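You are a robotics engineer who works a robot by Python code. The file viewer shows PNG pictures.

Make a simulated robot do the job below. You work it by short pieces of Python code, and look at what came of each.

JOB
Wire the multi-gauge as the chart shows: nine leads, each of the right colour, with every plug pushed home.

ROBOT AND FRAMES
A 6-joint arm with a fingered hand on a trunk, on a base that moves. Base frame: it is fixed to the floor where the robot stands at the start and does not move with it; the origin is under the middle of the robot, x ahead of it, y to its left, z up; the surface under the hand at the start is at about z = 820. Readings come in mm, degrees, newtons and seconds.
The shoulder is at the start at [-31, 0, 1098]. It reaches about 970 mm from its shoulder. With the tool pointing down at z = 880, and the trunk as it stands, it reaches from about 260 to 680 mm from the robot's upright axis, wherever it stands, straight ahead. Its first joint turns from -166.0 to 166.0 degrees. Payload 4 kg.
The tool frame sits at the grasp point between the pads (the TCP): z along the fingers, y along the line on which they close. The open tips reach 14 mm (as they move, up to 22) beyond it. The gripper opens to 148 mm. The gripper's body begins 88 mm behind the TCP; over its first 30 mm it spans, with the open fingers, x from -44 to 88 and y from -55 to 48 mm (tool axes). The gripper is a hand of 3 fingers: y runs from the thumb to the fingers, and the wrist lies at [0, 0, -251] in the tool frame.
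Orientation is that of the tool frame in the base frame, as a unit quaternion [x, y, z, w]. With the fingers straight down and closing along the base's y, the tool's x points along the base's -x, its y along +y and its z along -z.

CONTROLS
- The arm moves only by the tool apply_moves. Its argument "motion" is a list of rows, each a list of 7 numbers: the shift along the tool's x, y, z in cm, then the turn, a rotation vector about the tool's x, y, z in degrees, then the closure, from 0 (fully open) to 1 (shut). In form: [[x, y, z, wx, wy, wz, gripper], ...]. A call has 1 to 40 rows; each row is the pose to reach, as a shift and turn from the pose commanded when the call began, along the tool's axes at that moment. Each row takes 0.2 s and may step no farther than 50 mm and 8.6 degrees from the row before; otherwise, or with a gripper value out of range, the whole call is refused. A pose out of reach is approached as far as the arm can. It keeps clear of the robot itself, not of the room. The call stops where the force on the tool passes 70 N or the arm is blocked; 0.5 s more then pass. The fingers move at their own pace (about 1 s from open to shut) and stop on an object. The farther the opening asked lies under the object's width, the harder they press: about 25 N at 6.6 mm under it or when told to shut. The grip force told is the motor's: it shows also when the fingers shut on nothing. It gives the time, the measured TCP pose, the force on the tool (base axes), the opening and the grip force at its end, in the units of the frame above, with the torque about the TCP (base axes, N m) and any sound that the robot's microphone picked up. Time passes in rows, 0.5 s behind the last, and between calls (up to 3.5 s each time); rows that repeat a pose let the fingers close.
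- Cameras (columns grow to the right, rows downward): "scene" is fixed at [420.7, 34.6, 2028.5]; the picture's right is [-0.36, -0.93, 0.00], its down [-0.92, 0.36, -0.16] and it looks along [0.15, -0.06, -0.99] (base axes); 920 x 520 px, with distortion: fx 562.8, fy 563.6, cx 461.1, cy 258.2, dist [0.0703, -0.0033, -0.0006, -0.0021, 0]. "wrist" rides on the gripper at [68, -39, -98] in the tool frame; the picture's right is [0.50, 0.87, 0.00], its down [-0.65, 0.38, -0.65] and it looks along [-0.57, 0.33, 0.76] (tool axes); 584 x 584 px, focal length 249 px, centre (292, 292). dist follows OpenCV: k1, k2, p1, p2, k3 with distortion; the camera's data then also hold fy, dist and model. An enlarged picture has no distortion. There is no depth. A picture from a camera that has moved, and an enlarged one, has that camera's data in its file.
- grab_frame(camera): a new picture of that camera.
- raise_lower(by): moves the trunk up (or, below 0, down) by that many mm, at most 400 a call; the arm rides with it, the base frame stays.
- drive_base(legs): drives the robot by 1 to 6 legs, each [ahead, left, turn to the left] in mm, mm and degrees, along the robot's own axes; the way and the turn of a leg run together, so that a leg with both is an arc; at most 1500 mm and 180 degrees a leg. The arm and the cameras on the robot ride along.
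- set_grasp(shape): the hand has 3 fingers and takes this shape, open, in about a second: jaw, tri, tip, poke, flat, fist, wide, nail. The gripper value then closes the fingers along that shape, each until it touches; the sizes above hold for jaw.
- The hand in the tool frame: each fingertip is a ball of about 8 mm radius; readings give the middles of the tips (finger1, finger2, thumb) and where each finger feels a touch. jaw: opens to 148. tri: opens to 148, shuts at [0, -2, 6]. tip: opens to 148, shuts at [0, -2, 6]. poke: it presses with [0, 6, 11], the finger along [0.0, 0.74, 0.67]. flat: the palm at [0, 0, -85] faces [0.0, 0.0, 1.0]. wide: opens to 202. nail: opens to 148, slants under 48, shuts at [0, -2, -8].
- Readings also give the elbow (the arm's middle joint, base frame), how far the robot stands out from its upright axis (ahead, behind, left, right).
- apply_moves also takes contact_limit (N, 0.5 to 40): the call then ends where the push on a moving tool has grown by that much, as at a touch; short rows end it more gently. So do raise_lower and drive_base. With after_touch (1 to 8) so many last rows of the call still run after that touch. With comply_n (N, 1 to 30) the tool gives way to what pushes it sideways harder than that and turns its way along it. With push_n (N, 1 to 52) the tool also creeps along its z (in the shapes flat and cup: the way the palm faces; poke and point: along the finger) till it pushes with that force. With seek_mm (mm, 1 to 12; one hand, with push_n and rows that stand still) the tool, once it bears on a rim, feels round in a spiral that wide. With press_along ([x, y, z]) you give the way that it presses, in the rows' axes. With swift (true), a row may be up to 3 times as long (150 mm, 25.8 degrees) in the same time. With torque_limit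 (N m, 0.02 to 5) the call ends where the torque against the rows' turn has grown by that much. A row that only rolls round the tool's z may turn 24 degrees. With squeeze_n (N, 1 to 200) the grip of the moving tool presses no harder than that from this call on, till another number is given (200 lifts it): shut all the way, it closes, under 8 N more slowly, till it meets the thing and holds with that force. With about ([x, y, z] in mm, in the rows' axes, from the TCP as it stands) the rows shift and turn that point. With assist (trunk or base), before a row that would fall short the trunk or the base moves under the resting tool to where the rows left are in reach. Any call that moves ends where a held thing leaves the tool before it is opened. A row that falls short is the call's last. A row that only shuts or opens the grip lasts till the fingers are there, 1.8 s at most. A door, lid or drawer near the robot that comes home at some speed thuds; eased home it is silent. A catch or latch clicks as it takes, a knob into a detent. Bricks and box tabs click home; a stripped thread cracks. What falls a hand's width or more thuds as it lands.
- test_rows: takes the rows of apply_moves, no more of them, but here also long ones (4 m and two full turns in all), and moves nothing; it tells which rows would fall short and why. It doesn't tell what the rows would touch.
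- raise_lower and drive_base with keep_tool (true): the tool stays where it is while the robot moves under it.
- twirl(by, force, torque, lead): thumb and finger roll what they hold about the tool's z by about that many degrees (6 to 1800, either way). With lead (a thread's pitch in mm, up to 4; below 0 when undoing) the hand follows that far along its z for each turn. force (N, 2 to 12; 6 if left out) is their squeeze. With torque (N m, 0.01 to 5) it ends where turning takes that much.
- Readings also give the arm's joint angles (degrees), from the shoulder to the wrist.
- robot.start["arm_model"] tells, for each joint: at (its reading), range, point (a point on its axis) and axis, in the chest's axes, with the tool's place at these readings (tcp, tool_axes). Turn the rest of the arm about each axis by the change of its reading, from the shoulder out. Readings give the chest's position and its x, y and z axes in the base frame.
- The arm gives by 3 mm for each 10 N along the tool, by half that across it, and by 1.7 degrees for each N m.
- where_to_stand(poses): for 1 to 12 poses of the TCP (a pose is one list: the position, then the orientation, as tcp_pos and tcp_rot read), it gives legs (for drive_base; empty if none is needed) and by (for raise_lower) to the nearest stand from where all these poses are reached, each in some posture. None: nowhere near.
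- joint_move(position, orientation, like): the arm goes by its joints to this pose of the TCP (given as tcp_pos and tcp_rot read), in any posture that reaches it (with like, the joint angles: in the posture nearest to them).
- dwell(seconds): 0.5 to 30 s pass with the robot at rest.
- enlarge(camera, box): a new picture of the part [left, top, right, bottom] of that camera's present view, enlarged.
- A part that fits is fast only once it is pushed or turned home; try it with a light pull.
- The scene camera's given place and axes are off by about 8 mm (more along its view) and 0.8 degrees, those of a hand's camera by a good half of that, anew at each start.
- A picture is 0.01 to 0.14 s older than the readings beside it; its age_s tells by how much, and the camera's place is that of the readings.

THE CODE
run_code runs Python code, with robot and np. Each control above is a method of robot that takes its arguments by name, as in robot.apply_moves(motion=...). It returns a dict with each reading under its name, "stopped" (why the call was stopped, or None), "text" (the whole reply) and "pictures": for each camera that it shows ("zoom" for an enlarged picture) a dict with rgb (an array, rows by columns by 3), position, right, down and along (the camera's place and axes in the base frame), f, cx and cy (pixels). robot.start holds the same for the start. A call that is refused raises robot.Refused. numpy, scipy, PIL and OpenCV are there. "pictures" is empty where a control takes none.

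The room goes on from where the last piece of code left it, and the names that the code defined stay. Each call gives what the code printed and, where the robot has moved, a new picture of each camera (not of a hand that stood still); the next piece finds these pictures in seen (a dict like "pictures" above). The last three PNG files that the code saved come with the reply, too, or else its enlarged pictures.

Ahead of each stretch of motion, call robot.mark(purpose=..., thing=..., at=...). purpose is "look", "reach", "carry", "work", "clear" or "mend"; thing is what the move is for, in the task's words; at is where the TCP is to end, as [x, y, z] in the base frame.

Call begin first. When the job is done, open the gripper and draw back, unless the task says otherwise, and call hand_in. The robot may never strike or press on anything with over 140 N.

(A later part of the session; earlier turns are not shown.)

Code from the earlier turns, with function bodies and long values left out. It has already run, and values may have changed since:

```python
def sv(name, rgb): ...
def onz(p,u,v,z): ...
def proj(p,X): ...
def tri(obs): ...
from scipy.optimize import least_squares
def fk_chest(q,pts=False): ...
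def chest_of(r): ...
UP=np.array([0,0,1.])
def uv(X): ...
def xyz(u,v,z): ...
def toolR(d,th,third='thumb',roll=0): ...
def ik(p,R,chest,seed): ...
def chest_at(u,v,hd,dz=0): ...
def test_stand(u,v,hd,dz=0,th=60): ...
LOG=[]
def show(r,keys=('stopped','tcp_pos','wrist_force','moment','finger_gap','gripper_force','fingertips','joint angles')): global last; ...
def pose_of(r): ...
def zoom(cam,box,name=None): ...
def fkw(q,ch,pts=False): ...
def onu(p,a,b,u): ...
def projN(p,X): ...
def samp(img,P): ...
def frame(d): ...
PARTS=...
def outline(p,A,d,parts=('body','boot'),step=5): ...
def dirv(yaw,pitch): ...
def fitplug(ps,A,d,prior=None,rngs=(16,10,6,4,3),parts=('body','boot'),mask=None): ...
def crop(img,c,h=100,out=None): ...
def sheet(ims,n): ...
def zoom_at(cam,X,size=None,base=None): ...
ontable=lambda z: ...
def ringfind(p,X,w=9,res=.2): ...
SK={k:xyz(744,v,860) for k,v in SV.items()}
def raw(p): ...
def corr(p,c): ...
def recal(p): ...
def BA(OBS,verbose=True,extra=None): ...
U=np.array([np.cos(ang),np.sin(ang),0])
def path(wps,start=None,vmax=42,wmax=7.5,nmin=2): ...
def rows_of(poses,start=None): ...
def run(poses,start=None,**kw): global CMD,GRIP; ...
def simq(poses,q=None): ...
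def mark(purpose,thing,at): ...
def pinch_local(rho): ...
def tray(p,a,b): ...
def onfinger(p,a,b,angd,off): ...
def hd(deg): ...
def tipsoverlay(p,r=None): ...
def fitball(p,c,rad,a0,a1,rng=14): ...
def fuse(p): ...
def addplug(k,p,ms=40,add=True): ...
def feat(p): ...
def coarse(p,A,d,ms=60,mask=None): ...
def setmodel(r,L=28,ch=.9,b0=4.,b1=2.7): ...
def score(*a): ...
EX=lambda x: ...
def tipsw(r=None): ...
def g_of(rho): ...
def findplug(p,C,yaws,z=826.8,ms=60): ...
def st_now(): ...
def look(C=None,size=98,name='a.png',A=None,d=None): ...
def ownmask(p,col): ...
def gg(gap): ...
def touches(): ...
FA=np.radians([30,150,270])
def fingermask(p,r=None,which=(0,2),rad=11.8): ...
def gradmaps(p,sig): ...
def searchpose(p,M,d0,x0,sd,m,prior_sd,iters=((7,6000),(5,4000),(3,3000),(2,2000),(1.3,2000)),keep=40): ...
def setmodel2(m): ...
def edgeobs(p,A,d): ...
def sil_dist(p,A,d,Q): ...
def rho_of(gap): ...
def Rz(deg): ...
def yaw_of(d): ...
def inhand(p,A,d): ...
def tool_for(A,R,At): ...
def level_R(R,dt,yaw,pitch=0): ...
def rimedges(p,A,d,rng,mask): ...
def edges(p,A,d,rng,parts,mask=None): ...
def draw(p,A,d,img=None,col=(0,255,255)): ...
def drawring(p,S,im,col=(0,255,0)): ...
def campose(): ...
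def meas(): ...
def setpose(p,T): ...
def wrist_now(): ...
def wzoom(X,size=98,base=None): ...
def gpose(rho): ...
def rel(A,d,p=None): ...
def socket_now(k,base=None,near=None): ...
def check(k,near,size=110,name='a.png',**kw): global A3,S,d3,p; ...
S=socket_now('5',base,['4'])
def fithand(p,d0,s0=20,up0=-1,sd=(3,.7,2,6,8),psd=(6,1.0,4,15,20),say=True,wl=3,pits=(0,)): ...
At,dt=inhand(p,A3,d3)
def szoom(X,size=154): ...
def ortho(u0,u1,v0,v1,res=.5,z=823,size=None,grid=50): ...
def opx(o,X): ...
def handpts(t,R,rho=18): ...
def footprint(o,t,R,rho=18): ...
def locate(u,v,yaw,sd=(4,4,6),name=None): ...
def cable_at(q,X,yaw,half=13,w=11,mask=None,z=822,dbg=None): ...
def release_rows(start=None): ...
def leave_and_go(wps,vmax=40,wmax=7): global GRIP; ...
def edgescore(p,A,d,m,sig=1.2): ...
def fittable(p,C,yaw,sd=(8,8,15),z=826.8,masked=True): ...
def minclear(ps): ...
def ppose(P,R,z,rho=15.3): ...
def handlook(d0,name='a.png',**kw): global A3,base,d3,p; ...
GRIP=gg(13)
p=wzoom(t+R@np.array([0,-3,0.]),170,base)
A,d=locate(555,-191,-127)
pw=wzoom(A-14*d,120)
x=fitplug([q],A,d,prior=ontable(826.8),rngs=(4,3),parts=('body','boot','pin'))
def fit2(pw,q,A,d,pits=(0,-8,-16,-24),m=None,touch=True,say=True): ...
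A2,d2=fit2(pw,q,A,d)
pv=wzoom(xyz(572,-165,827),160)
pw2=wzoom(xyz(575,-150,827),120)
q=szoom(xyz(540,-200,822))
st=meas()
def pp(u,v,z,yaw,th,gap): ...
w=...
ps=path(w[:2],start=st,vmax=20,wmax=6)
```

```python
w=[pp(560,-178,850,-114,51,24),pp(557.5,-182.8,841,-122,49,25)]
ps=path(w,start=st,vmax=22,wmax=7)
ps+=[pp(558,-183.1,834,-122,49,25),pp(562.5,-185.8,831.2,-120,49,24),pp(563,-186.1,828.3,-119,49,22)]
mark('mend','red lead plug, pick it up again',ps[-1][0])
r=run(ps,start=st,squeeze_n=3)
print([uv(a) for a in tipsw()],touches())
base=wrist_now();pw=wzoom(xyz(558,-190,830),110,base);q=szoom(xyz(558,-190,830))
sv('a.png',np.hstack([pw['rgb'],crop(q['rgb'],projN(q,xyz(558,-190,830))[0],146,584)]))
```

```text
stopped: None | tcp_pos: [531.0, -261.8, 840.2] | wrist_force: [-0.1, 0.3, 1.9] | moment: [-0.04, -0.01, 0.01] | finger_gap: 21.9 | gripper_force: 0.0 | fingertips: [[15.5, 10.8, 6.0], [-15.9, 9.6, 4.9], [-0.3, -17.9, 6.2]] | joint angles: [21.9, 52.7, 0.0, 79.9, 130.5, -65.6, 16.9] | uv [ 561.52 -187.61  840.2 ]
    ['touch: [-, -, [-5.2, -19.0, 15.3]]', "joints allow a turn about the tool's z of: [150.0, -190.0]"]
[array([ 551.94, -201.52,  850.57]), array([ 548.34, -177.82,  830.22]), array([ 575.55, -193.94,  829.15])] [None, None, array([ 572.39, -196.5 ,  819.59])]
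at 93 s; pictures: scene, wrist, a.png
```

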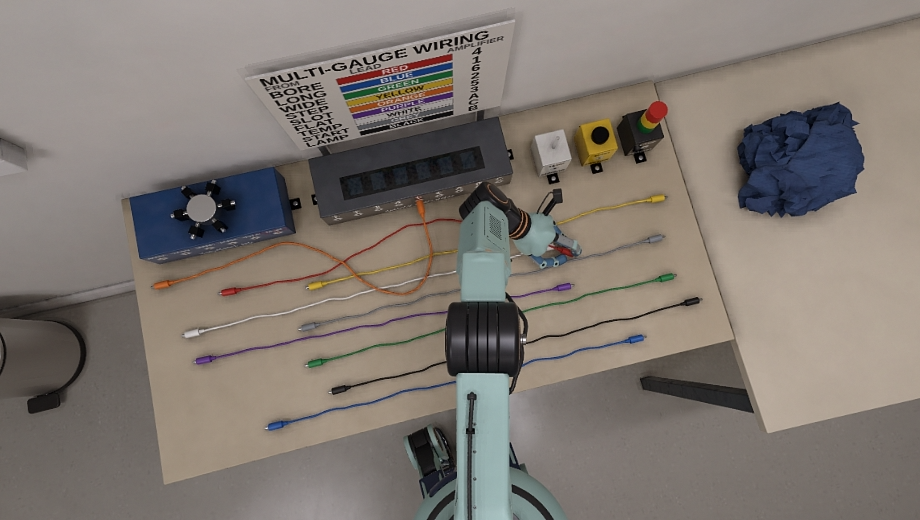

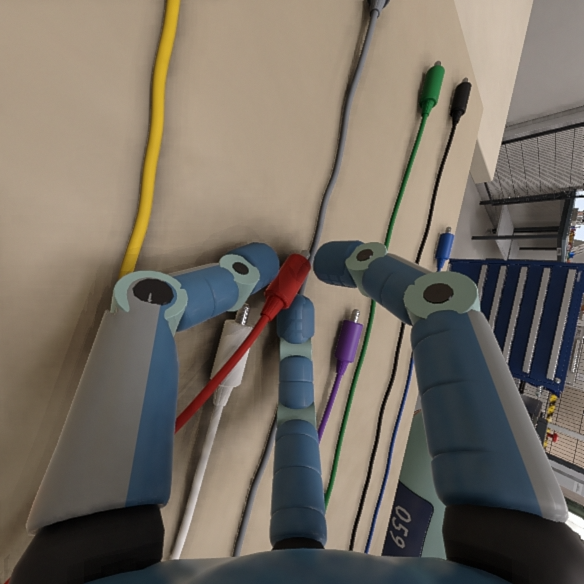

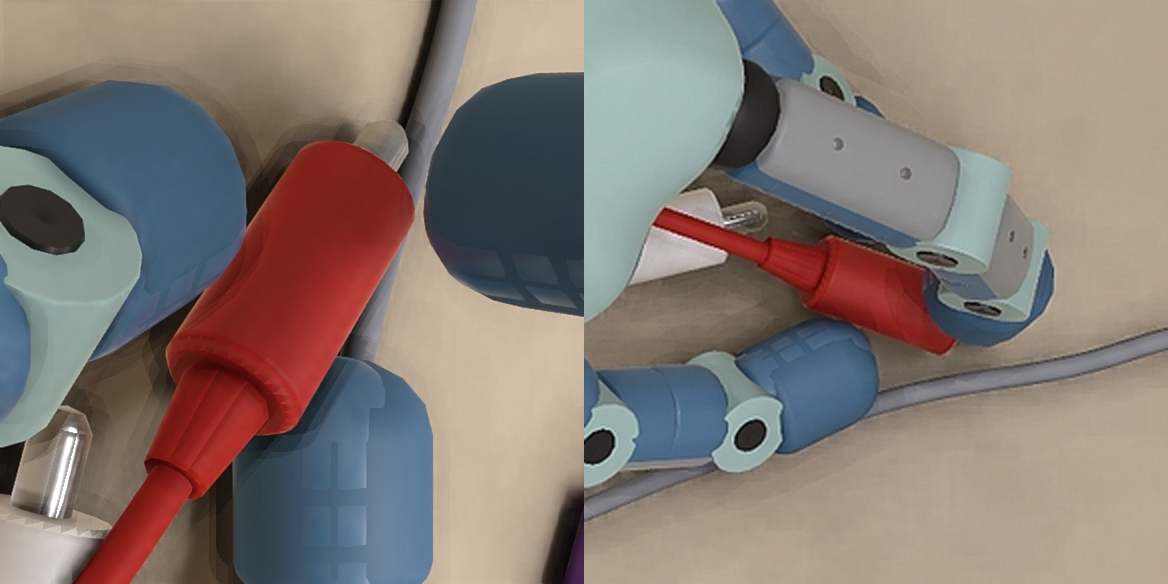

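```python
m=fingermask(pw,which=(0,2))
A0,d0,x,sc=searchpose(pw,xyz(559,-184,830.5),dirv(np.arctan2(hd(-121)[1],hd(-121)[0]),np.radians(-10)),(22,0,0,0,0),(2,2,1.5,4,4),m,np.array([8,8,8,20,20]))
print(uv(A0),yaw_of(d0),x,sc)
A3,d3,e=fitplug([pw],A0,d0,prior=lambda A,d:np.array([(A[2]-826.6)*3]),rngs=(6,4,3),parts=('body','boot','pin','rim'),mask=m)
print(uv(A3),yaw_of(d3),np.degrees(np.arcsin(d3[2])),e);rel(A3,d3,pw);print(uv(meas()[0]),uv(CMD[0]))
sv('a.png',np.hstack([draw(pw,A3,d3),crop(draw(q,A3,d3),projN(q,xyz(558,-190,830))[0],146,584)]))
for r_ in LOG:
    if r_.get('touch'):
        for k,(c,T) in enumerate(zip(r_['touch'],r_['fingertips'])):
            if c is not None:
                e_=np.array([np.cos(FA[k]),np.sin(FA[k]),0]);D=np.array(c)-T;print(r_['time_s'],k,'rad %.1f lat %.1f z %.1f |%.1f|'%(D@e_,D@np.cross([0,0,1],e_),D[2],np.linalg.norm(D)),'world z',round((pose_of(r_)[0]+pose_of(r_)[1]@c)[2],1))
```

```text
[ 550.05 -203.1   825.37] -118.55344953286472 [21.58  1.26 -1.82  2.45  1.1 ] 2.845432969264862
[ 551.48 -202.68  827.13] -120.86593608103499 -11.173551813666311 0.6770154954271638
f1 s 5.6 left -0.3 up 22.1 | f2 s 19.8 left -15.5 up -1.5 | th s 19.8 left 16.1 up -2.5 | 
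[ 561.49 -187.56  839.5 ] [ 562.17 -187.59  839.41]
7.8 2 rad 35.2 lat 4.5 z -51.2 |62.3| world z 883.4
17.6 1 rad -4.0 lat 2.7 z 5.5 |7.3| world z 835.3
17.6 2 rad -2.7 lat -4.7 z 1.6 |5.7| world z 831.6
20.9 2 rad 0.9 lat -4.7 z 9.1 |10.3| world z 820.9
22.1 2 rad 1.9 lat -5.6 z 9.5 |11.2| world z 819.7
23.1 2 rad -2.3 lat -5.6 z 5.4 |8.1| world z 823.8
24.4 1 rad -3.6 lat 4.5 z 0.7 |5.8| world z 830.2
24.4 2 rad -5.7 lat -3.6 z 1.6 |6.9| world z 827.3
25.8 0 rad -5.4 lat 1.6 z 3.5 |6.6| world z 839.4
25.8 1 rad -3.8 lat 5.0 z 0.9 |6.3| world z 834.9
25.8 2 rad -5.2 lat -3.6 z -0.6 |6.4| world z 833.7
30.8 1 rad -4.5 lat 4.8 z 0.9 |6.6| world z 829.9
30.8 2 rad -4.9 lat -6.0 z 1.2 |7.8| world z 829.0
34.0 1 rad -4.6 lat 6.4 z 1.2 |7.9| world z 855.7
34.0 2 rad -5.4 lat -5.6 z 0.6 |7.8| world z 856.7
35.3 1 rad -4.4 lat 4.4 z 1.7 |6.4| world z 863.6
35.3 2 rad -5.0 lat -5.7 z 1.6 |7.7| world z 862.7
43.3 1 rad -3.8 lat 4.8 z 0.6 |6.2| world z 833.7
43.3 2 rad -4.5 lat -4.2 z 0.9 |6.2| world z 832.7
44.8 1 rad -1.8 lat 5.2 z 1.7 |5.7| world z 860.8
44.8 2 rad -4.7 lat -4.8 z 1.1 |6.8| world z 860.3
46.3 1 rad -4.8 lat 3.7 z 0.6 |6.1| world z 860.2
46.3 2 rad -4.5 lat -4.0 z 2.1 |6.4| world z 859.3
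47.6 1 rad -2.8 lat 5.1 z 0.5 |5.8| world z 867.7
47.6 2 rad -3.9 lat -4.0 z 1.0 |5.7| world z 867.0
48.5 0 rad 3.4 lat 0.7 z 6.5 |7.4| world z 882.5
53.0 1 rad -6.1 lat 2.2 z -1.3 |6.7| world z 859.9
53.0 2 rad -5.1 lat -2.0 z -0.6 |5.5| world z 857.9
54.3 0 rad -5.1 lat -2.2 z 3.1 |6.4| world z 866.0
54.3 1 rad -5.5 lat 0.7 z -2.1 |5.9| world z 859.7
54.3 2 rad -5.4 lat -2.1 z -1.9 |6.1| world z 858.0
55.8 0 rad -5.3 lat -0.5 z 3.7 |6.5| world z 867.9
55.8 1 rad -5.0 lat 3.3 z -0.5 |6.1| world z 860.4
55.8 2 rad -5.0 lat -3.0 z -0.5 |5.9| world z 860.1
57.3 0 rad -3.9 lat -0.5 z 6.3 |7.4| world z 867.4
57.3 1 rad -5.4 lat 1.9 z -0.1 |5.7| world z 860.9
57.3 2 rad -4.9 lat -2.5 z -2.1 |5.9| world z 859.8
58.4 0 rad -2.8 lat -2.6 z 6.4 |7.4| world z 868.8
58.4 1 rad -5.3 lat 1.4 z -0.5 |5.5| world z 861.4
58.4 2 rad -4.0 lat -1.9 z -1.7 |4.7| world z 861.3
59.8 0 rad -2.2 lat -2.1 z 7.3 |7.9| world z 867.1
59.8 1 rad -3.1 lat 1.2 z 1.2 |3.6| world z 859.3
59.8 2 rad -3.6 lat -2.0 z 0.3 |4.1| world z 858.4
60.9 0 rad -3.6 lat -1.0 z 6.1 |7.2| world z 868.2
60.9 1 rad -4.6 lat 2.1 z 0.4 |5.1| world z 861.6
60.9 2 rad -4.6 lat -3.5 z 0.2 |5.8| world z 860.2
73.3 1 rad -3.8 lat 4.2 z 2.6 |6.2| world z 836.3
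73.3 2 rad -4.6 lat -5.4 z 2.3 |7.5| world z 835.8
75.8 1 rad -3.3 lat 4.1 z -0.4 |5.3| world z 828.6
75.8 2 rad -5.6 lat -3.5 z -0.8 |6.7| world z 830.2
78.8 1 rad -4.3 lat 2.1 z 4.7 |6.7| world z 838.6
92.5 2 rad 1.1 lat -4.9 z 9.1 |10.4| world z 819.6
at 93 s; pictures: a.png
```

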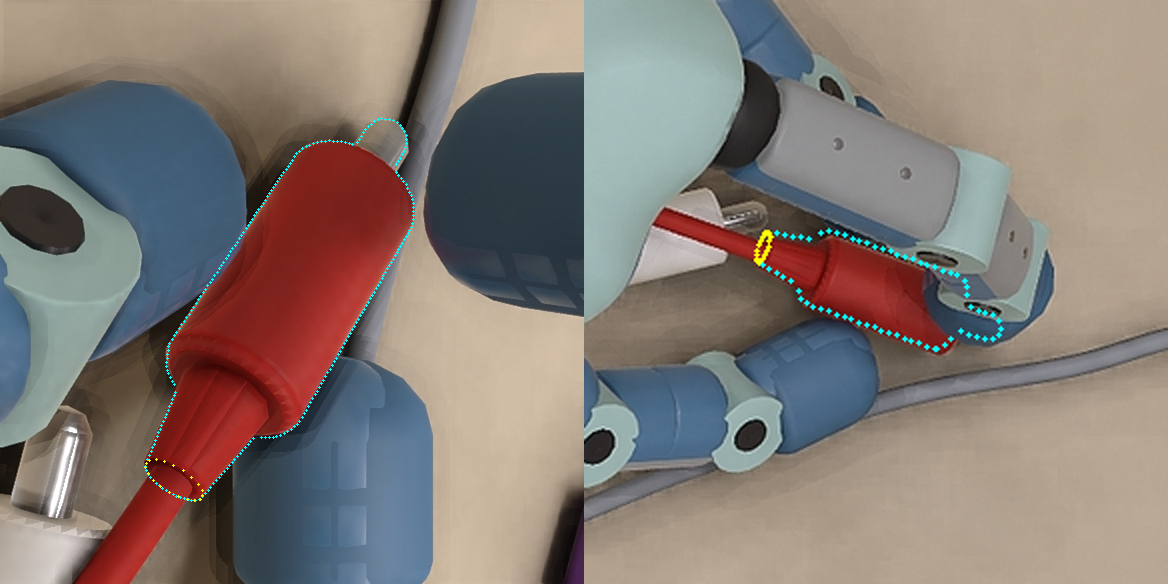

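```python
def pq(u,v,z,yaw,th,rho,g):
    R=toolR(hd(yaw),th,'f1');return (xyz(u,v,z)-R@pinch_local(rho),R,g)
def toff(r=None):
    "offset of the pair from the plug's axis (+ above), from the touch points"
    r=r or last;T=np.array(r['fingertips']);C=r.get('touch') or [None]*3;R=pose_of(r)[1];o=[]
    for k in (1,2):
        if C[k] is not None: D=R@(np.array(C[k])-T[k]);o.append(-14*D[2]/np.linalg.norm(D))
    return np.round(o,1),round(np.linalg.norm(T[1]-T[2])/2,1)
ps=[pq(562.3,-184.4,828,-120,53,17,gg(18)),pq(562.2,-184,827.3,-120,56,15.5,gg(13)),pq(562.2,-184,827,-120,56,15,gg(11.5))]
mark('mend','red lead plug, pick it up again',ps[-1][0])
r=run(ps,start=CMD,squeeze_n=3)
print(toff(),[uv(a) for a in tipsw()])
handlook(d3,s0=22,up0=1)
for r_ in LOG:
    if r_.get('touch'): print(r_['time_s'],r_['gripper_force'],toff(r_))
```

```text
stopped: None | tcp_pos: [532.0, -256.6, 838.2] | wrist_force: [0.9, 0.3, 2.4] | moment: [-0.04, -0.03, 0.0] | finger_gap: 19.4 | gripper_force: 3.6 | fingertips: [[11.1, 5.7, 3.9], [-13.0, 7.7, 3.7], [-0.2, -14.6, 5.8]] | joint angles: [19.8, 56.5, 0.0, 76.2, 127.3, -72.1, 20.3] | uv [ 561.81 -182.32  838.2 ]
    ['touch: [-, [-9.0, 3.4, 4.1], [-4.7, -12.9, 10.2]]', "joints allow a turn about the tool's z of: [150.0, -190.0]"]
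(array([-2.1, 10.7]), np.float64(12.9)) [array([ 557.21, -191.48,  846.32]), array([ 550.97, -174.81,  829.95]), array([ 572.41, -189.11,  828.8 ])]
meas [ 562.59 -182.6   837.76] cmd [ 562.59 -183.32  836.57]
fit sc [2.15] e 0.81 pin [ 546.45 -206.75  823.47] yaw,pitch [-124.92  -16.18] s,left,up [19.75  0.63  5.79]
f1 s 14.6 left 0.9 up 16.3 | f2 s 19.7 left -13.8 up -2.3 | th s 19.9 left 12.0 up -3.5 | 
7.8 0.1 (array([-3.2]), np.float64(28.8))
17.6 5.5 (array([6.7, 7.7]), np.float64(10.5))
20.9 0.0 (array([12.1]), np.float64(18.1))
22.1 0.0 (array([12.7]), np.float64(16.1))
23.1 0.0 (array([10.5]), np.float64(14.6))
24.4 2.4 (array([5.1, 2.3]), np.float64(13.3))
25.8 4.9 (array([5.5, 0.1]), np.float64(12.6))
30.8 2.7 (array([4.3, 5.3]), np.float64(13.1))
34.0 3.1 (array([5.9, 3.8]), np.float64(13.1))
35.3 3.3 (array([5.1, 5.2]), np.float64(13.1))
43.3 4.7 (array([5.1, 3.7]), np.float64(12.4))
44.8 6.0 (array([9.5, 4.4]), np.float64(12.2))
46.3 5.5 (array([2.3, 4.7]), np.float64(12.3))
47.6 6.0 (array([6.7, 4.5]), np.float64(11.9))
48.5 0.0 (array([], dtype=float64), np.float64(12.0))
53.0 3.0 (array([-3.1, -2.4]), np.float64(13.4))
54.3 9.5 (array([-6.4, -3.2]), np.float64(12.5))
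55.8 9.7 (array([ 0.3, -0.4]), np.float64(12.2))
57.3 14.1 (array([-2.4, -2.9]), np.float64(12.4))
58.4 13.9 (array([-3.8, -3.2]), np.float64(12.0))
59.8 20.1 (array([0.3, 0.2]), np.float64(11.0))
60.9 19.6 (array([-0.9,  1.8]), np.float64(12.1))
73.3 1.7 (array([6.3, 6.2]), np.float64(13.2))
75.8 1.7 (array([ 3.7, -0.6]), np.float64(12.6))
78.8 5.0 (array([4.8]), np.float64(7.3))
92.5 0.0 (array([12.9]), np.float64(15.8))
93.6 3.6 (array([-2.1, 10.7]), np.float64(12.9))
at 94 s; pictures: scene, wrist, a.png
```

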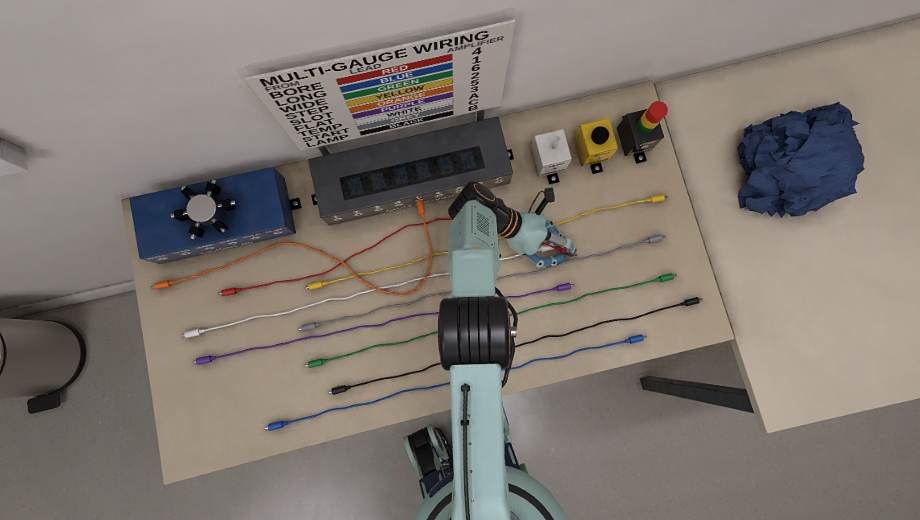

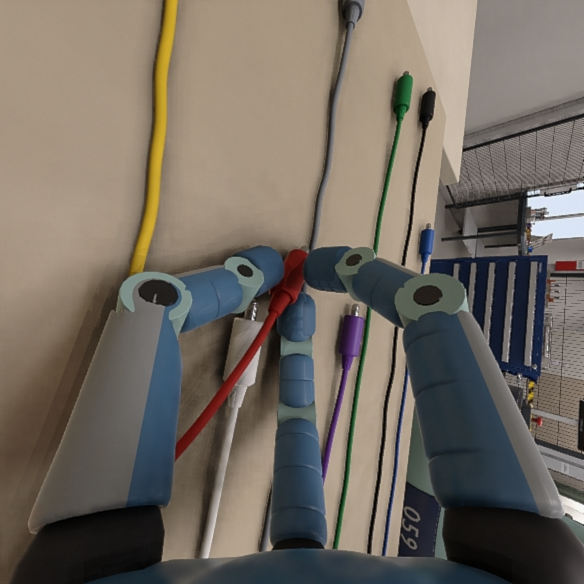

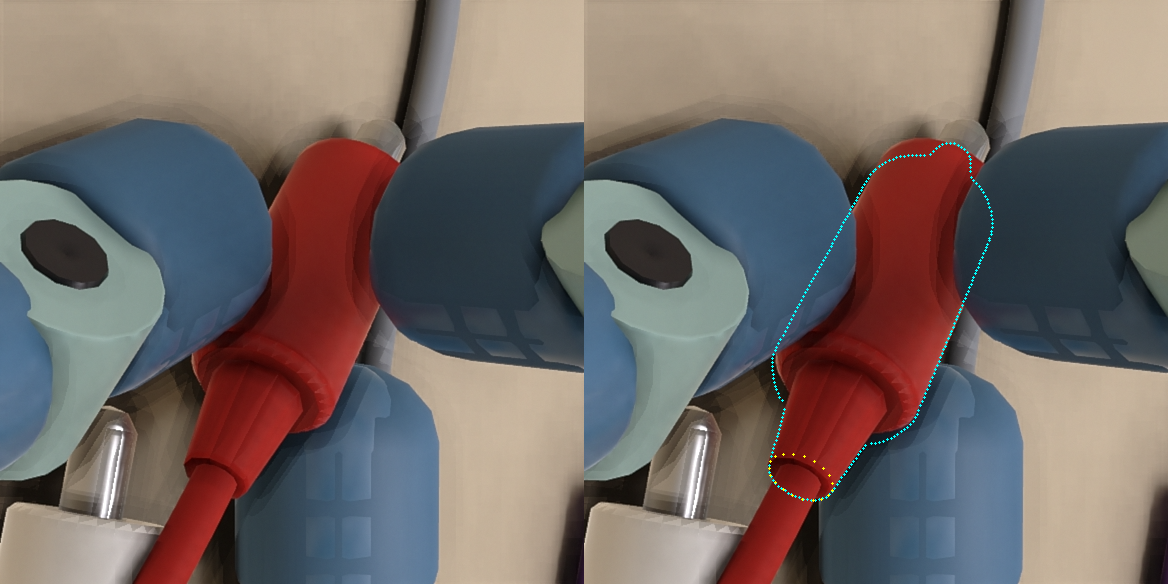

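```python
m=fingermask(p,which=(0,2))
best=[]
for ds in (-3,0,3):
    A0=xyz(551.5,-202.7,826.6)+ds*hd(-120);d0=dirv(np.arctan2(hd(-120)[1],hd(-120)[0]),np.radians(-11))
    A3,d3,e=fitplug([p],A0,d0,prior=lambda A,d:np.array([(A[2]-826.6)*3]),rngs=(14,9,6,4,3),parts=('body','boot','pin','rim'),mask=m)
    print(uv(A3),yaw_of(d3),np.degrees(np.arcsin(d3[2])),e,edgescore(p,A3,d3,m));rel(A3,d3,p);best.append((edgescore(p,A3,d3,m),A3,d3))
_,A3,d3=max(best,key=lambda b:b[0])
sv('a.png',draw(p,A3,d3))
```

```text
[ 551.69 -201.1   827.51] -120.72775454769294 -10.562387018357777 0.6777528463928948 2.2836262510813383
f1 s 14.4 left 0.6 up 16.0 | f2 s 22.4 left -13.2 up -2.1 | th s 20.9 left 12.5 up -3.0 | 
[ 551.68 -201.1   827.5 ] -120.72265682662213 -10.552184854351852 0.6776956639657987 2.283645409879732
f1 s 14.4 left 0.6 up 16.0 | f2 s 22.4 left -13.2 up -2.1 | th s 20.9 left 12.5 up -3.0 | 
[ 551.29 -201.01  827.31] -126.49299260804928 -15.38553723796092 0.8792854383865594 1.8399493208920221
f1 s 15.9 left -0.1 up 14.9 | f2 s 20.9 left -15.0 up -3.5 | th s 21.8 left 10.7 up -4.9 |
at 94 s; pictures: a.png
```

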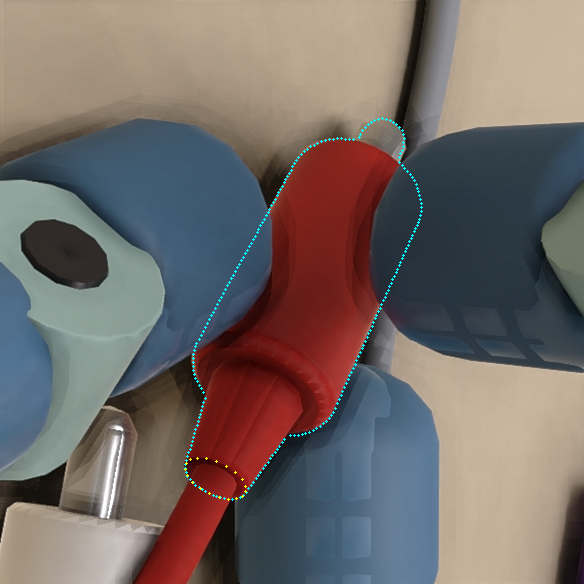

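```python
ps=[pq(562.2,-184,827.5,-120,56,14.5,1.0)]*2
GRIP=1.0
w=[pq(561,-188,838,-118,56,14.5,1.0),pq(575,-205,862,-102,58,14.5,1.0)]
ps+=path(w,start=ps[-1][:2],vmax=14,wmax=6)
mark('carry','red lead plug to amplifier socket 4',SK['4']-U*25)
r=run(ps,start=CMD,squeeze_n=12)
print(toff())
handlook(hd(-102),s0=22,up0=4,sd=(3,.7,2.5,6,6),pits=(-10,0))
```

```text
stopped: None | tcp_pos: [545.1, -278.7, 871.7] | wrist_force: [0.4, 0.0, -0.6] | moment: [-0.02, -0.01, 0.01] | finger_gap: 17.1 | gripper_force: 10.7 | fingertips: [[6.7, 4.4, 1.6], [-12.5, 6.2, 3.3], [-0.1, -13.9, 5.0]] | joint angles: [20.1, 48.3, 0.0, 90.3, 110.5, -61.0, 21.7] | uv [ 577.77 -202.45  871.7 ]
    ['touch: [[2.0, 1.5, 5.3], [-8.9, 1.4, 3.1], [-2.2, -9.8, 5.0]]', "joints allow a turn about the tool's z of: [150.0, -190.0]"]
(array([-1.7, -0.5]), np.float64(11.8))
meas [ 576.85 -203.15  871.25] cmd [ 575.26 -203.78  871.33]
fit sc [2.04 2.09] e 0.7 pin [ 570.13 -233.98  860.49] yaw,pitch [-102.7    -7.42] s,left,up [22.38  0.18  4.72]
f1 s 18.1 left -0.6 up 13.2 | f2 s 22.9 left -11.8 up -1.8 | th s 21.4 left 11.8 up -1.8 |
at 96 s; pictures: scene, wrist, a.png
```

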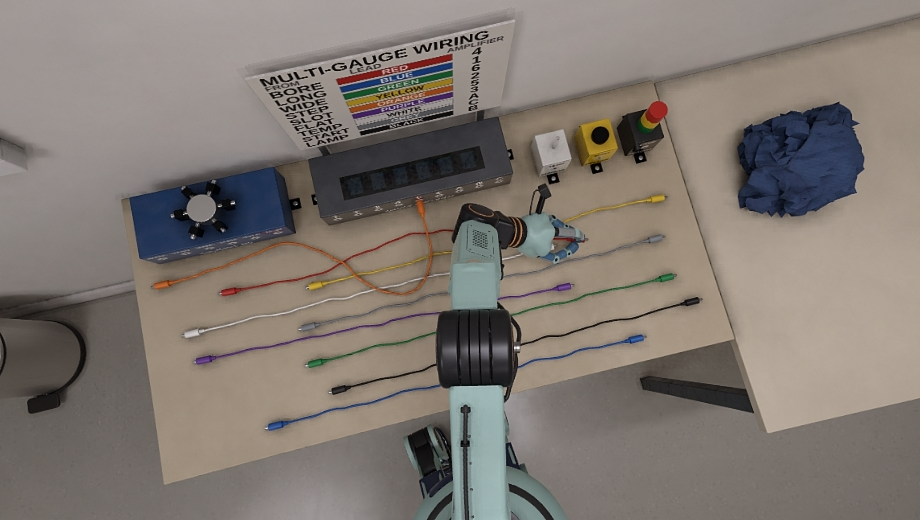

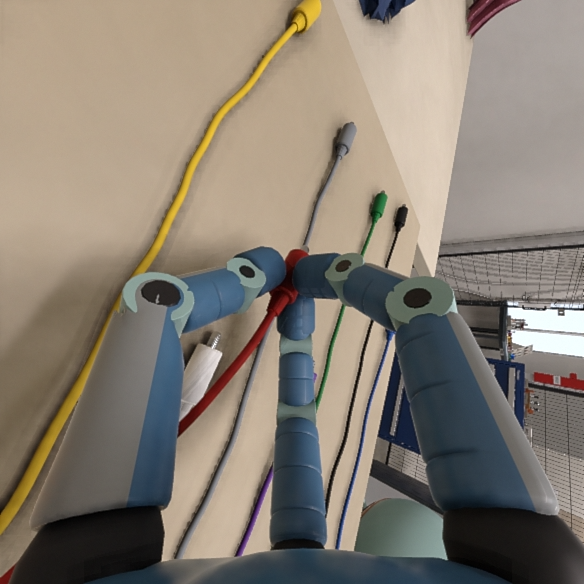

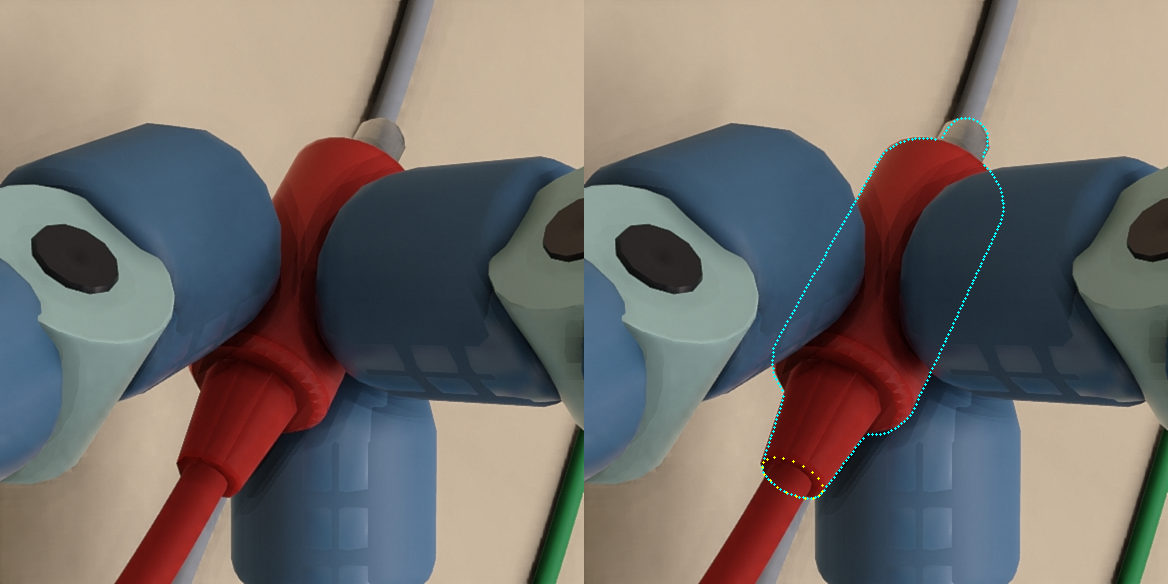

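```python
def hold():
    global At,dt,Rh
    At,dt=inhand(p,A3,d3);Rh=p['tool'][1];print('At',np.round(At,1),'rel tilt',round(90-np.degrees(np.arccos(dt[2])),1))
def pf(u,v,z,yaw,pitch=0,g=1.0):
    "tool pose that puts the held plug's front at (u,v,z)"
    R=level_R(Rh,dt,yaw,pitch);return (tool_for(xyz(u,v,z),R,At),R,g)
def tostand(k,back=3.0):
    u,v,z=uv(SK[k]);return (u-9.8-back,v,z)
def vet(ps):
    Q=simq(ps);print('rows',len(ps),'max dq',np.round(Q[:,7].max(),1),'err',np.round(Q[:,8].max(),2),'q range',np.round(Q[:,:7].min(0)),np.round(Q[:,:7].max(0)),'clear',minclear(ps))
hold()
u,v,z=tostand('4')
w=[pf(610,-245,874,-72),pf(650,-190,888,-35),pf(660,-20,897,-8),pf(690,120,890,0),pf(u-7,v,z+5,0),pf(u,v,z,0)]
ps=path(w,start=CMD,vmax=42,wmax=7.5);vet(ps);print([uv(a[0]) for a in ps[-5:]])
print([j['range'] for j in robot.start['arm_model']['joints']] if 'joints' in robot.start['arm_model'] else robot.start['arm_model'])
print(robot.test_rows(motion=rows_of(ps,CMD))['text'])
```

```text
At [ 3.   1.9 23.6] rel tilt 65.5
rows 20 max dq 11.5 err 0.0 q range [  6.  34.   0.  92. -14. -62.  24.] [ 34.  48.   0. 133. 106. -51.  67.] clear 15.8
[array([645.41,  48.59, 902.39]), array([653.62,  88.4 , 900.3 ]), array([670.9 , 124.05, 894.38]), array([688.56, 137.36, 875.36]), array([699.79, 138.68, 866.35])]
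{'at': [40.64, 8.77, 0.0, 90.83, 6.03, 73.7, -132.01], 'range': [[-164.0, 164.0], [-84.0, 118.0], [0.0, 0.0], [2.0, 147.0], [-164.0, 164.0], [-115.0, 115.0], [-172.0, 172.0]], 'point': [[30.0, 0.0, -167.5], [30.0, 0.0, 0.0], [43.0, -11.2, 111.0], [101.8, -61.7, 364.2], [189.4, -136.8, 383.3], [365.2, -287.7, 344.1], [376.1, -287.7, 274.9]], 'axis': [[0.0, 0.0, -1.0], [0.6513, 0.7588, 0.0], [0.0, 0.0, 0.0], [0.6513, 0.7588, 0.0], [0.7482, -0.6422, -0.1668], [0.661, 0.7432, 0.1036], [0.1548, 0.0, -0.9879]], 'slides': [False, False, False, False, False, False, False], 'tcp': [404.0, -287.7, 96.4], 'tool_axes': [[-0.9879, -0.0002, -0.1548], [-0.0002, 1.0, -0.0001], [0.1548, 0.0, -0.9879]]}
every row is in reach
fingertips at the last pose, as now bent (base frame): [[718.0, 43.0, 873.0], [712.0, 31.0, 858.0], [716.0, 55.0, 858.0]]
at 96 s; pictures: scene, wrist
```

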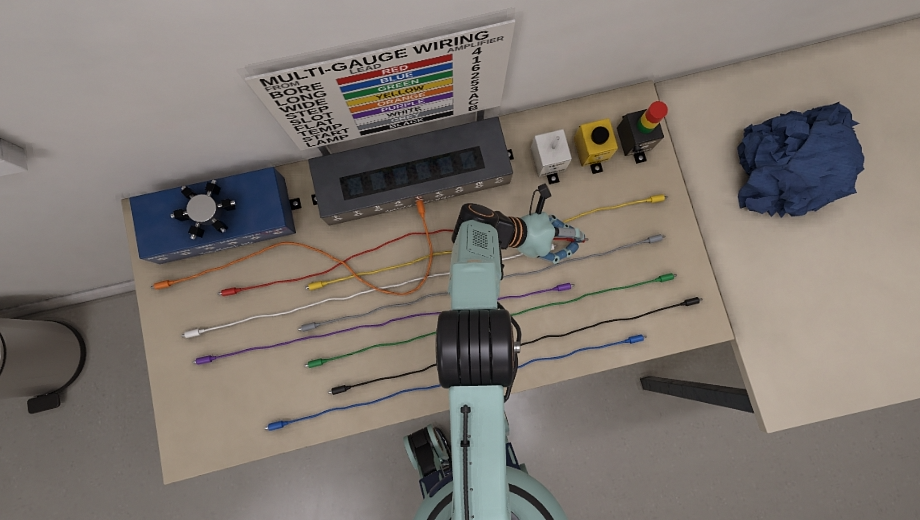

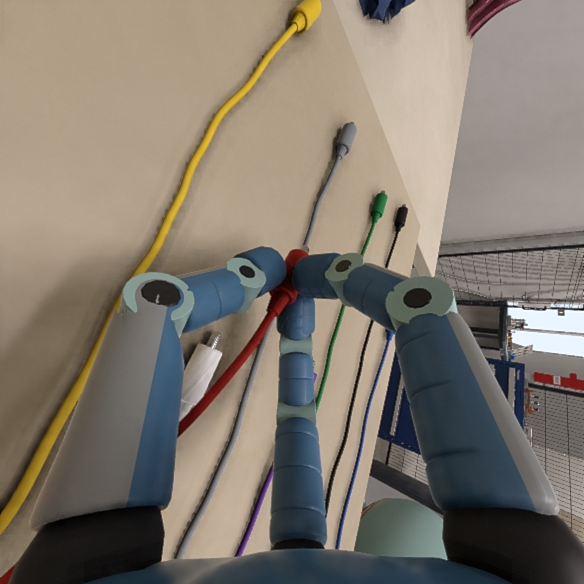

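```python
u,v,z=tostand('4',4)
w=[pf(610,-245,874,-72),pf(650,-190,888,-35),pf(660,-20,897,-8),pf(690,120,890,0),pf(u-7,v,z+6,0),pf(u,v,z,0)]
ps=path(w,start=CMD,vmax=40,wmax=7.5)
mark('carry','red lead plug to amplifier socket 4',ps[-1][0])
r=run(ps,start=CMD,squeeze_n=14)
print(toff())
check('4',['3','2','6'],s0=22,up0=4.5,sd=(3,.7,2.5,6,6))
```

```text
stopped: None | tcp_pos: [711.2, 43.6, 865.7] | wrist_force: [0.2, -0.2, -0.2] | moment: [-0.01, 0.04, -0.06] | finger_gap: 17.1 | gripper_force: 9.3 | fingertips: [[6.7, 3.2, 2.0], [-11.1, 7.8, 3.5], [-0.1, -13.9, 5.0]] | joint angles: [6.0, 41.4, 0.0, 122.7, 0.7, -58.4, 60.7] | uv [698.78 139.35 865.7 ]
    ['touch: [[2.3, 1.7, 3.7], [-9.5, 3.7, 4.7], [-1.4, -8.8, 4.9]]', "joints allow a turn about the tool's z of: [110.0, -230.0]"]
(array([ 3.4, -3.6]), np.float64(12.2))
meas [699.55 139.28 866.04] cmd [698.79 138.68 866.35]
fit sc [2.13] e 0.57 pin [732.59 140.12 859.01] yaw,pitch [ 1.5  -1.87] s,left,up [22.13  0.03  4.46]
f1 s 18.8 left 0.5 up 12.0 | f2 s 22.6 left -12.3 up -0.6 | th s 21.4 left 12.0 up -2.5 | 
pin - socket [-2.89  1.58 -1.64]
at 100 s; pictures: scene, wrist, a.png
```

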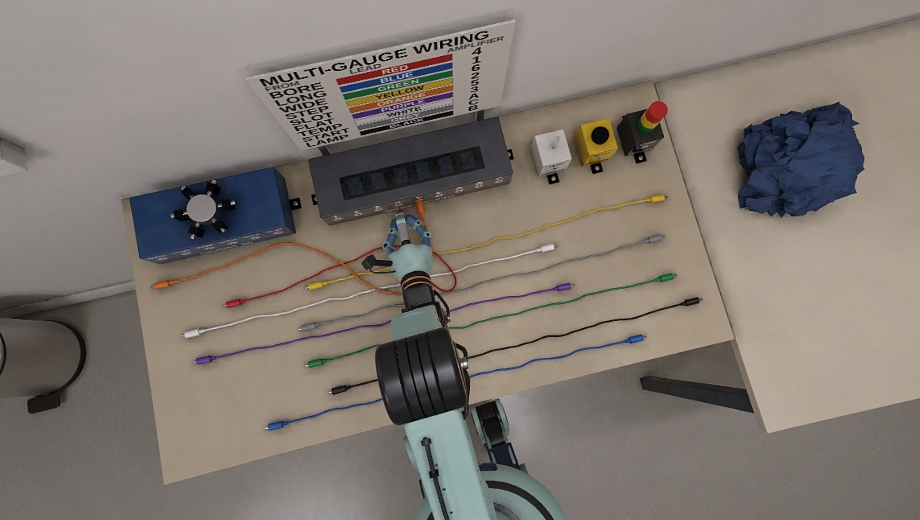

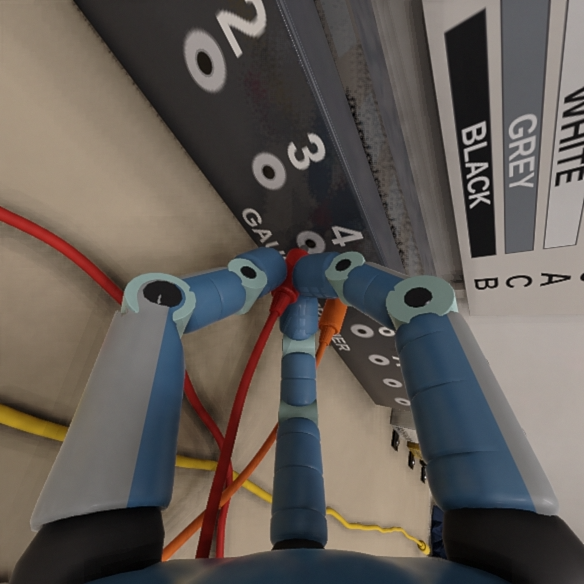

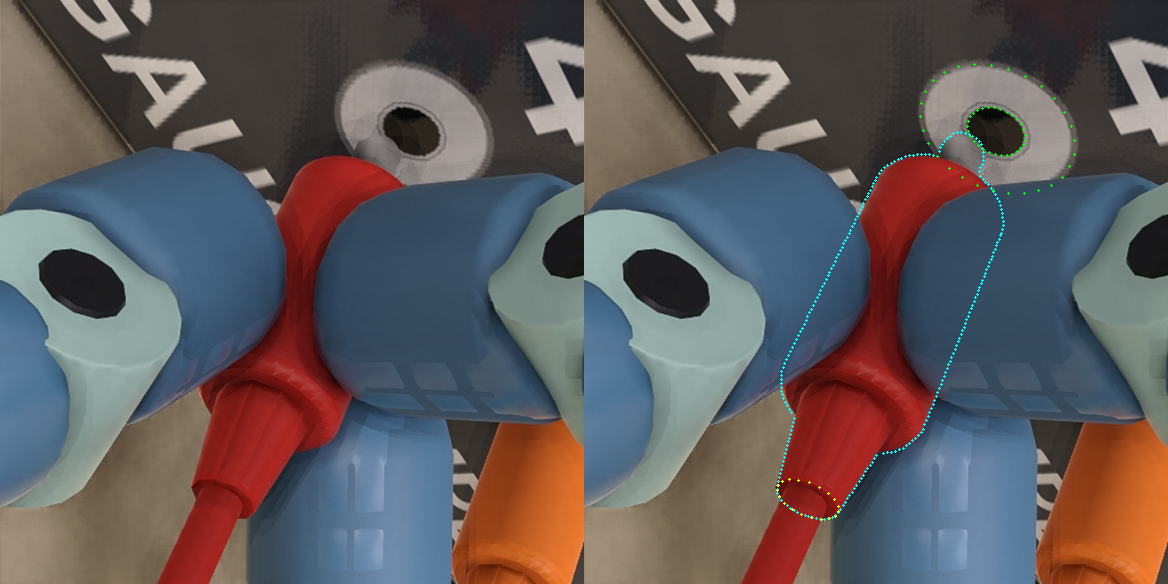

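```python
def push(k,thing,adj=(0,0,0),depth=14.5,pull=7.3,limit=16,sq=20):
    "line the held pin up with the socket as last seen, press home, then pull lightly"
    global PUSH
    t,R=p['tool'];At,dt=inhand(p,A3,d3);R2=level_R(R,dt,0,0)
    tc,Rc=CMD;dR=R2@R.T
    def at(x): return (tc+(tool_for(S+xyz(*adj)+U*(x-9.8),R2,At)-t),dR@Rc,1.0)
    g=-(A3+9.8*d3-S)@U
    xs=[-min(g,1.8)]*(1 if g<5 else 2)+[-.3,2.5,5.5,8.5,11.5,depth-1,depth,depth]
    if pull: xs+=[depth-4,depth-pull,depth-pull,depth-pull]
    ps=[at(x) for x in xs];PUSH=at
    mark('work',thing,at(depth)[0])
    r=run(ps,start=CMD,squeeze_n=sq,contact_limit=limit);print('force uvz',uv(np.array(r['wrist_force'])),toff());return r
r=push('4','red lead plug, press into amplifier socket 4')
check('4',['3','2','6'],s0=22,up0=4.5,sd=(3,.7,2.5,6,6))
```

```text
stopped: None | tcp_pos: [722.6, 40.9, 867.2] | wrist_force: [2.6, 1.1, 2.5] | moment: [0.05, -0.08, 0.05] | finger_gap: 14.3 | gripper_force: 20.1 | fingertips: [[6.7, 3.2, 2.0], [-9.5, 9.4, 4.3], [-0.5, -12.6, 4.2]] | joint angles: [5.7, 42.9, 0.0, 121.0, 2.3, -60.2, 60.6] | uv [710.44 138.22 867.2 ]
    ['mean force: [1.28, 1.46, 2.73]', 'touch: [[3.4, 1.8, 9.1], [-6.6, 4.2, 4.3], [-1.7, -8.9, 5.3]]', "joints allow a turn about the tool's z of: [110.0, -230.0]", 'heard: snap']
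force uvz [2.43 1.44 2.5 ] (array([ 0.2, -1.2]), np.float64(11.9))
meas [710.21 137.88 866.95] cmd [708.66 137.97 866.9 ]
fit sc [2.1] e 0.64 pin [743.76 139.05 860.38] yaw,pitch [ 2.3  -0.89] s,left,up [21.87 -0.08  3.16]
f1 s 19.3 left 0.5 up 12.2 | f2 s 21.8 left -12.8 up 1.2 | th s 22.0 left 10.8 up -1.8 | 
pin - socket [8.29 0.55 0.48]
at 103 s; pictures: scene, wrist, a.png
```

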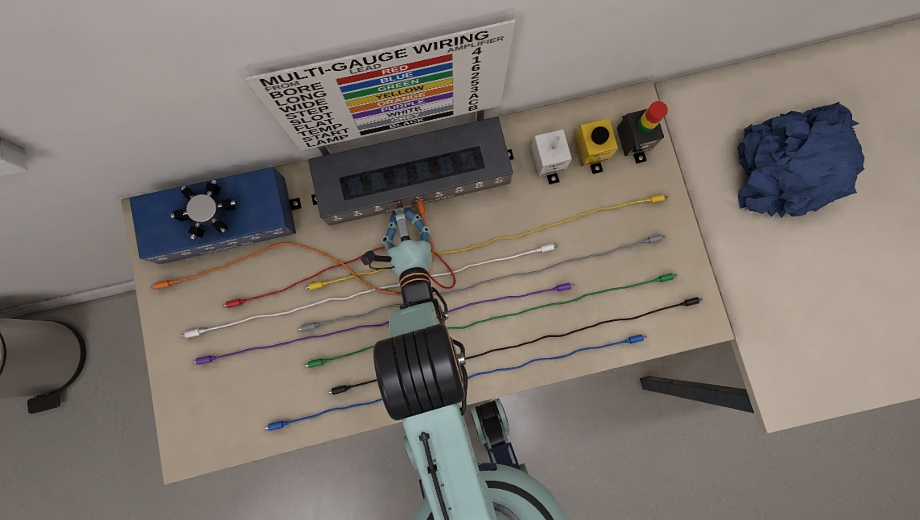

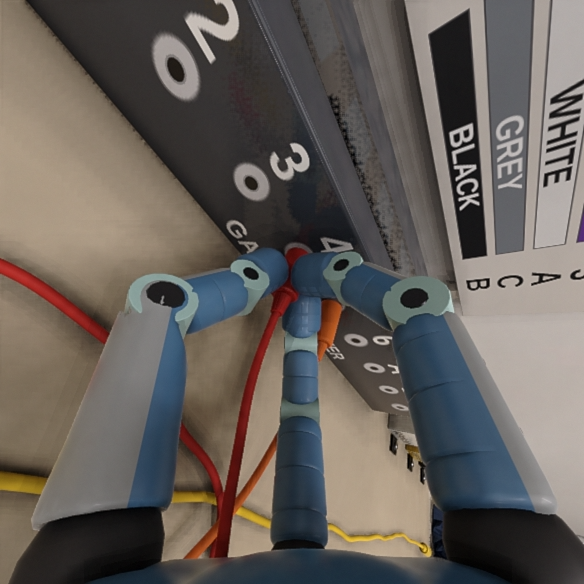

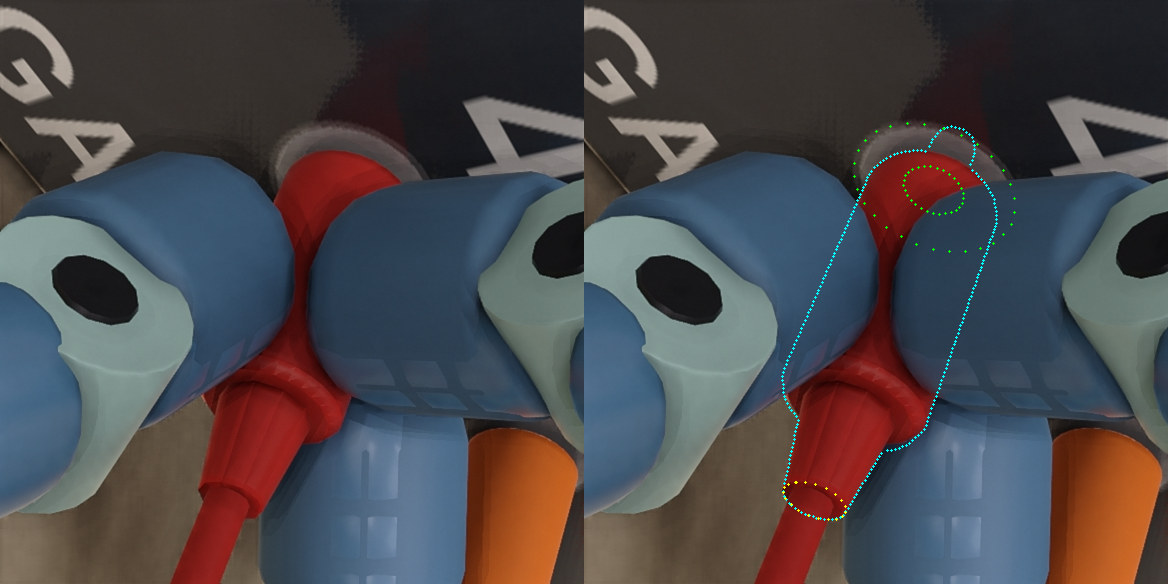

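```python
o=ortho(300,800,-490,730,res=.8);sv('map.png',o['im'])
def plan_pick(A,d,via,yaw=None,s=21.5,th=58,leave=True,gap=28,left=0):
    "rows from here to the light pinch on the plug whose front is A"
    global PIN
    yaw=yaw_of(d) if yaw is None else yaw;u,v,_=uv(A-s*d+np.cross(UP,d)*left);b=uv(hd(yaw));PIN=(u,v,yaw,th)
    w=via+[pp(u-b[0]*9,v-b[1]*9,856,yaw,th,gap),pp(u,v,836,yaw,th,gap)]
    ps=leave_and_go(w) if leave else path(w,start=CMD,vmax=40,wmax=7)
    u,v,_=uv(A-s*d)
    return ps+[pp(u,v,829.8,yaw,th,gap-2),pp(u,v,828.2,yaw,th,22),pq(u,v,827.6,yaw,th,17,gg(18)),pq(u,v,827.1,yaw,th,15.5,gg(13)),pq(u,v,826.9,yaw,th,15,gg(11.5))]
def do_pick(ps,old,new,sq=4,n0=4):
    global CMD
    if old:
        mark('clear',old,ps[n0-1][0]);run(ps[:n0],start=CMD);ps=ps[n0:]
    mark('reach',new,ps[-1][0]);r=run(ps,start=CMD,squeeze_n=sq);print(toff());return r
Ay,dy=locate(626,-415,-93);Ag,dg=locate(541,-385,-90)
ps=plan_pick(Ay,dy,[pp(640,40,915,-18,60,29),pp(615,-220,900,-70,58,29)]);vet(ps)
print([uv(a[0]) for a in ps[:8]]);print([uv(a[0]) for a in ps[-10:]])
```

```text
plug front [ 625.98 -427.34  826.8 ] yaw -94.1 sc 3.34 e 0.46
plug front [ 542.17 -397.17  826.8 ] yaw -89.1 sc 2.23 e 0.46
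rows 26 max dq 10.9 err 0.0 q range [  6.  27.   0.  60.   2. -61.  -0.] [ 37.  65.   0. 133. 106. -42.  61.] clear 3.2
[array([710.16, 137.97, 866.9 ]), array([707.66, 137.97, 866.9 ]), array([703.66, 137.97, 871.9 ]), array([694.84, 138.49, 889.44]), array([671.88, 118.39, 911.13]), array([655.46,  84.52, 921.96]), array([642.84,  48.74, 927.44]), array([634.27,  13.2 , 927.49])]
[array([ 621.21, -305.34,  900.72]), array([ 624.53, -343.6 ,  892.17]), array([ 627.45, -380.68,  879.51]), array([ 627.94, -402.02,  861.87]), array([ 627.45, -406.63,  848.51]), array([ 627.47, -406.37,  841.88]), array([ 627.51, -405.84,  839.44]), array([ 627.54, -405.31,  837.99]), array([ 627.57, -404.92,  836.85]), array([ 627.58, -404.78,  836.44])]
at 103 s; pictures: map.png
```

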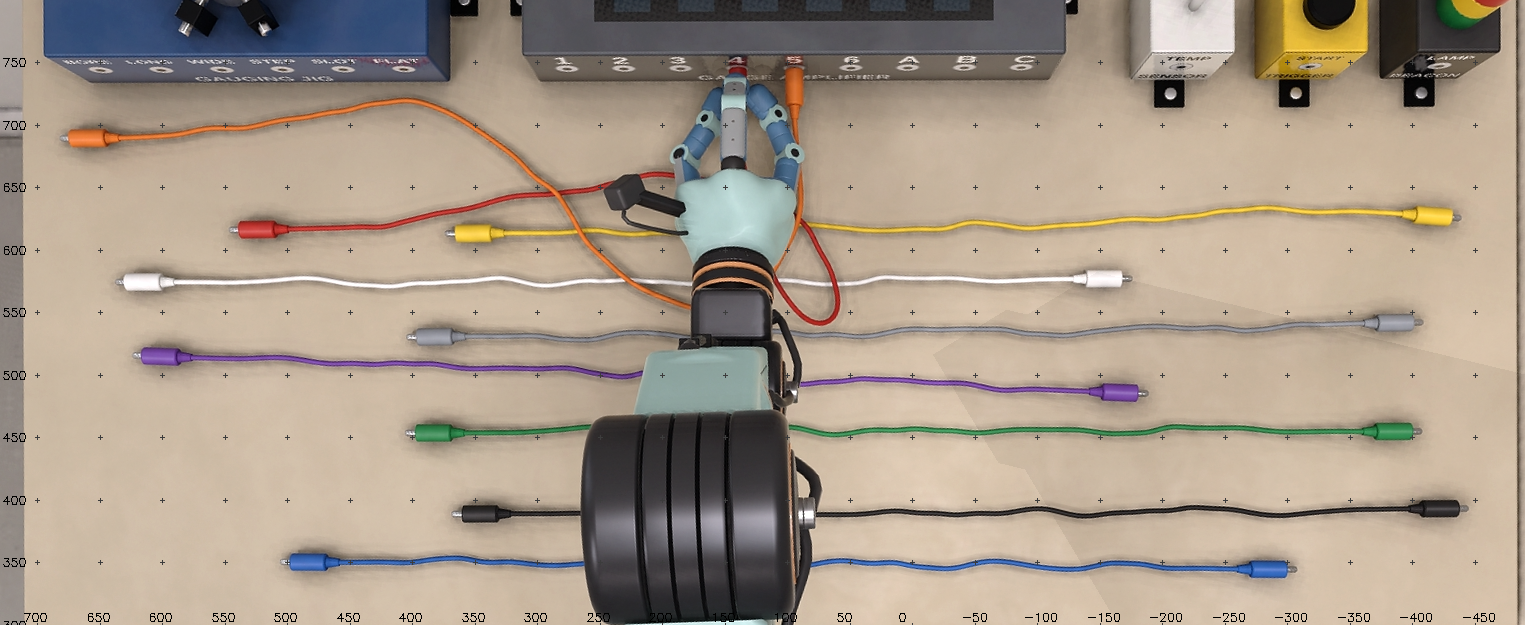

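```python
r=do_pick(ps,'red lead plug in amplifier socket 4','yellow lead plug')
handlook(dy,s0=21.5,up0=-1)
o=ortho(600,790,40,240,res=.3,z=860);sv('b.png',o['im'])
```

```text
stopped: None | tcp_pos: [709.4, 43.4, 887.4] | wrist_force: [-0.7, -0.2, -0.3] | moment: [-0.01, 0.03, -0.01] | finger_gap: 30.6 | gripper_force: 0.1 | fingertips: [[20.6, 12.3, 5.5], [-21.2, 11.7, 6.0], [-0.2, -22.8, 6.2]] | joint angles: [5.4, 38.8, 0.0, 124.9, 2.6, -59.8, 60.5] | uv [697.02 138.91 887.4 ]
    ["joints allow a turn about the tool's z of: [110.0, -230.0]"]
stopped: None | tcp_pos: [567.9, -485.8, 837.5] | wrist_force: [0.2, -1.1, 0.6] | moment: [-0.02, 0.01, 0.02] | finger_gap: 17.8 | gripper_force: 3.1 | fingertips: [[10.9, 5.8, 4.0], [-12.3, 8.4, 5.1], [-0.2, -15.3, 5.0]] | joint angles: [36.4, 65.4, 0.0, 59.9, 105.6, -48.8, 0.7] | uv [ 628.36 -404.56  837.5 ]
    ['touch: [-, [-9.9, 2.1, 6.4], [-3.8, -11.6, 8.5]]', "joints allow a turn about the tool's z of: [170.0, -170.0]"]
(array([3.3, 6.5]), np.float64(13.3))
meas [ 628.77 -405.36  837.77] cmd [ 627.58 -404.78  836.44]
fit sc [2.21] e 0.88 pin [ 627.89 -435.49  827.76] yaw,pitch [-93.28  -0.87] s,left,up [20.32  0.84  1.99]
f1 s 10.7 left -0.6 up 18.1 | f2 s 19.6 left -14.3 up 1.4 | th s 20.0 left 12.3 up 0.3 |
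at 109 s; pictures: scene, wrist, a.png, b.png
```

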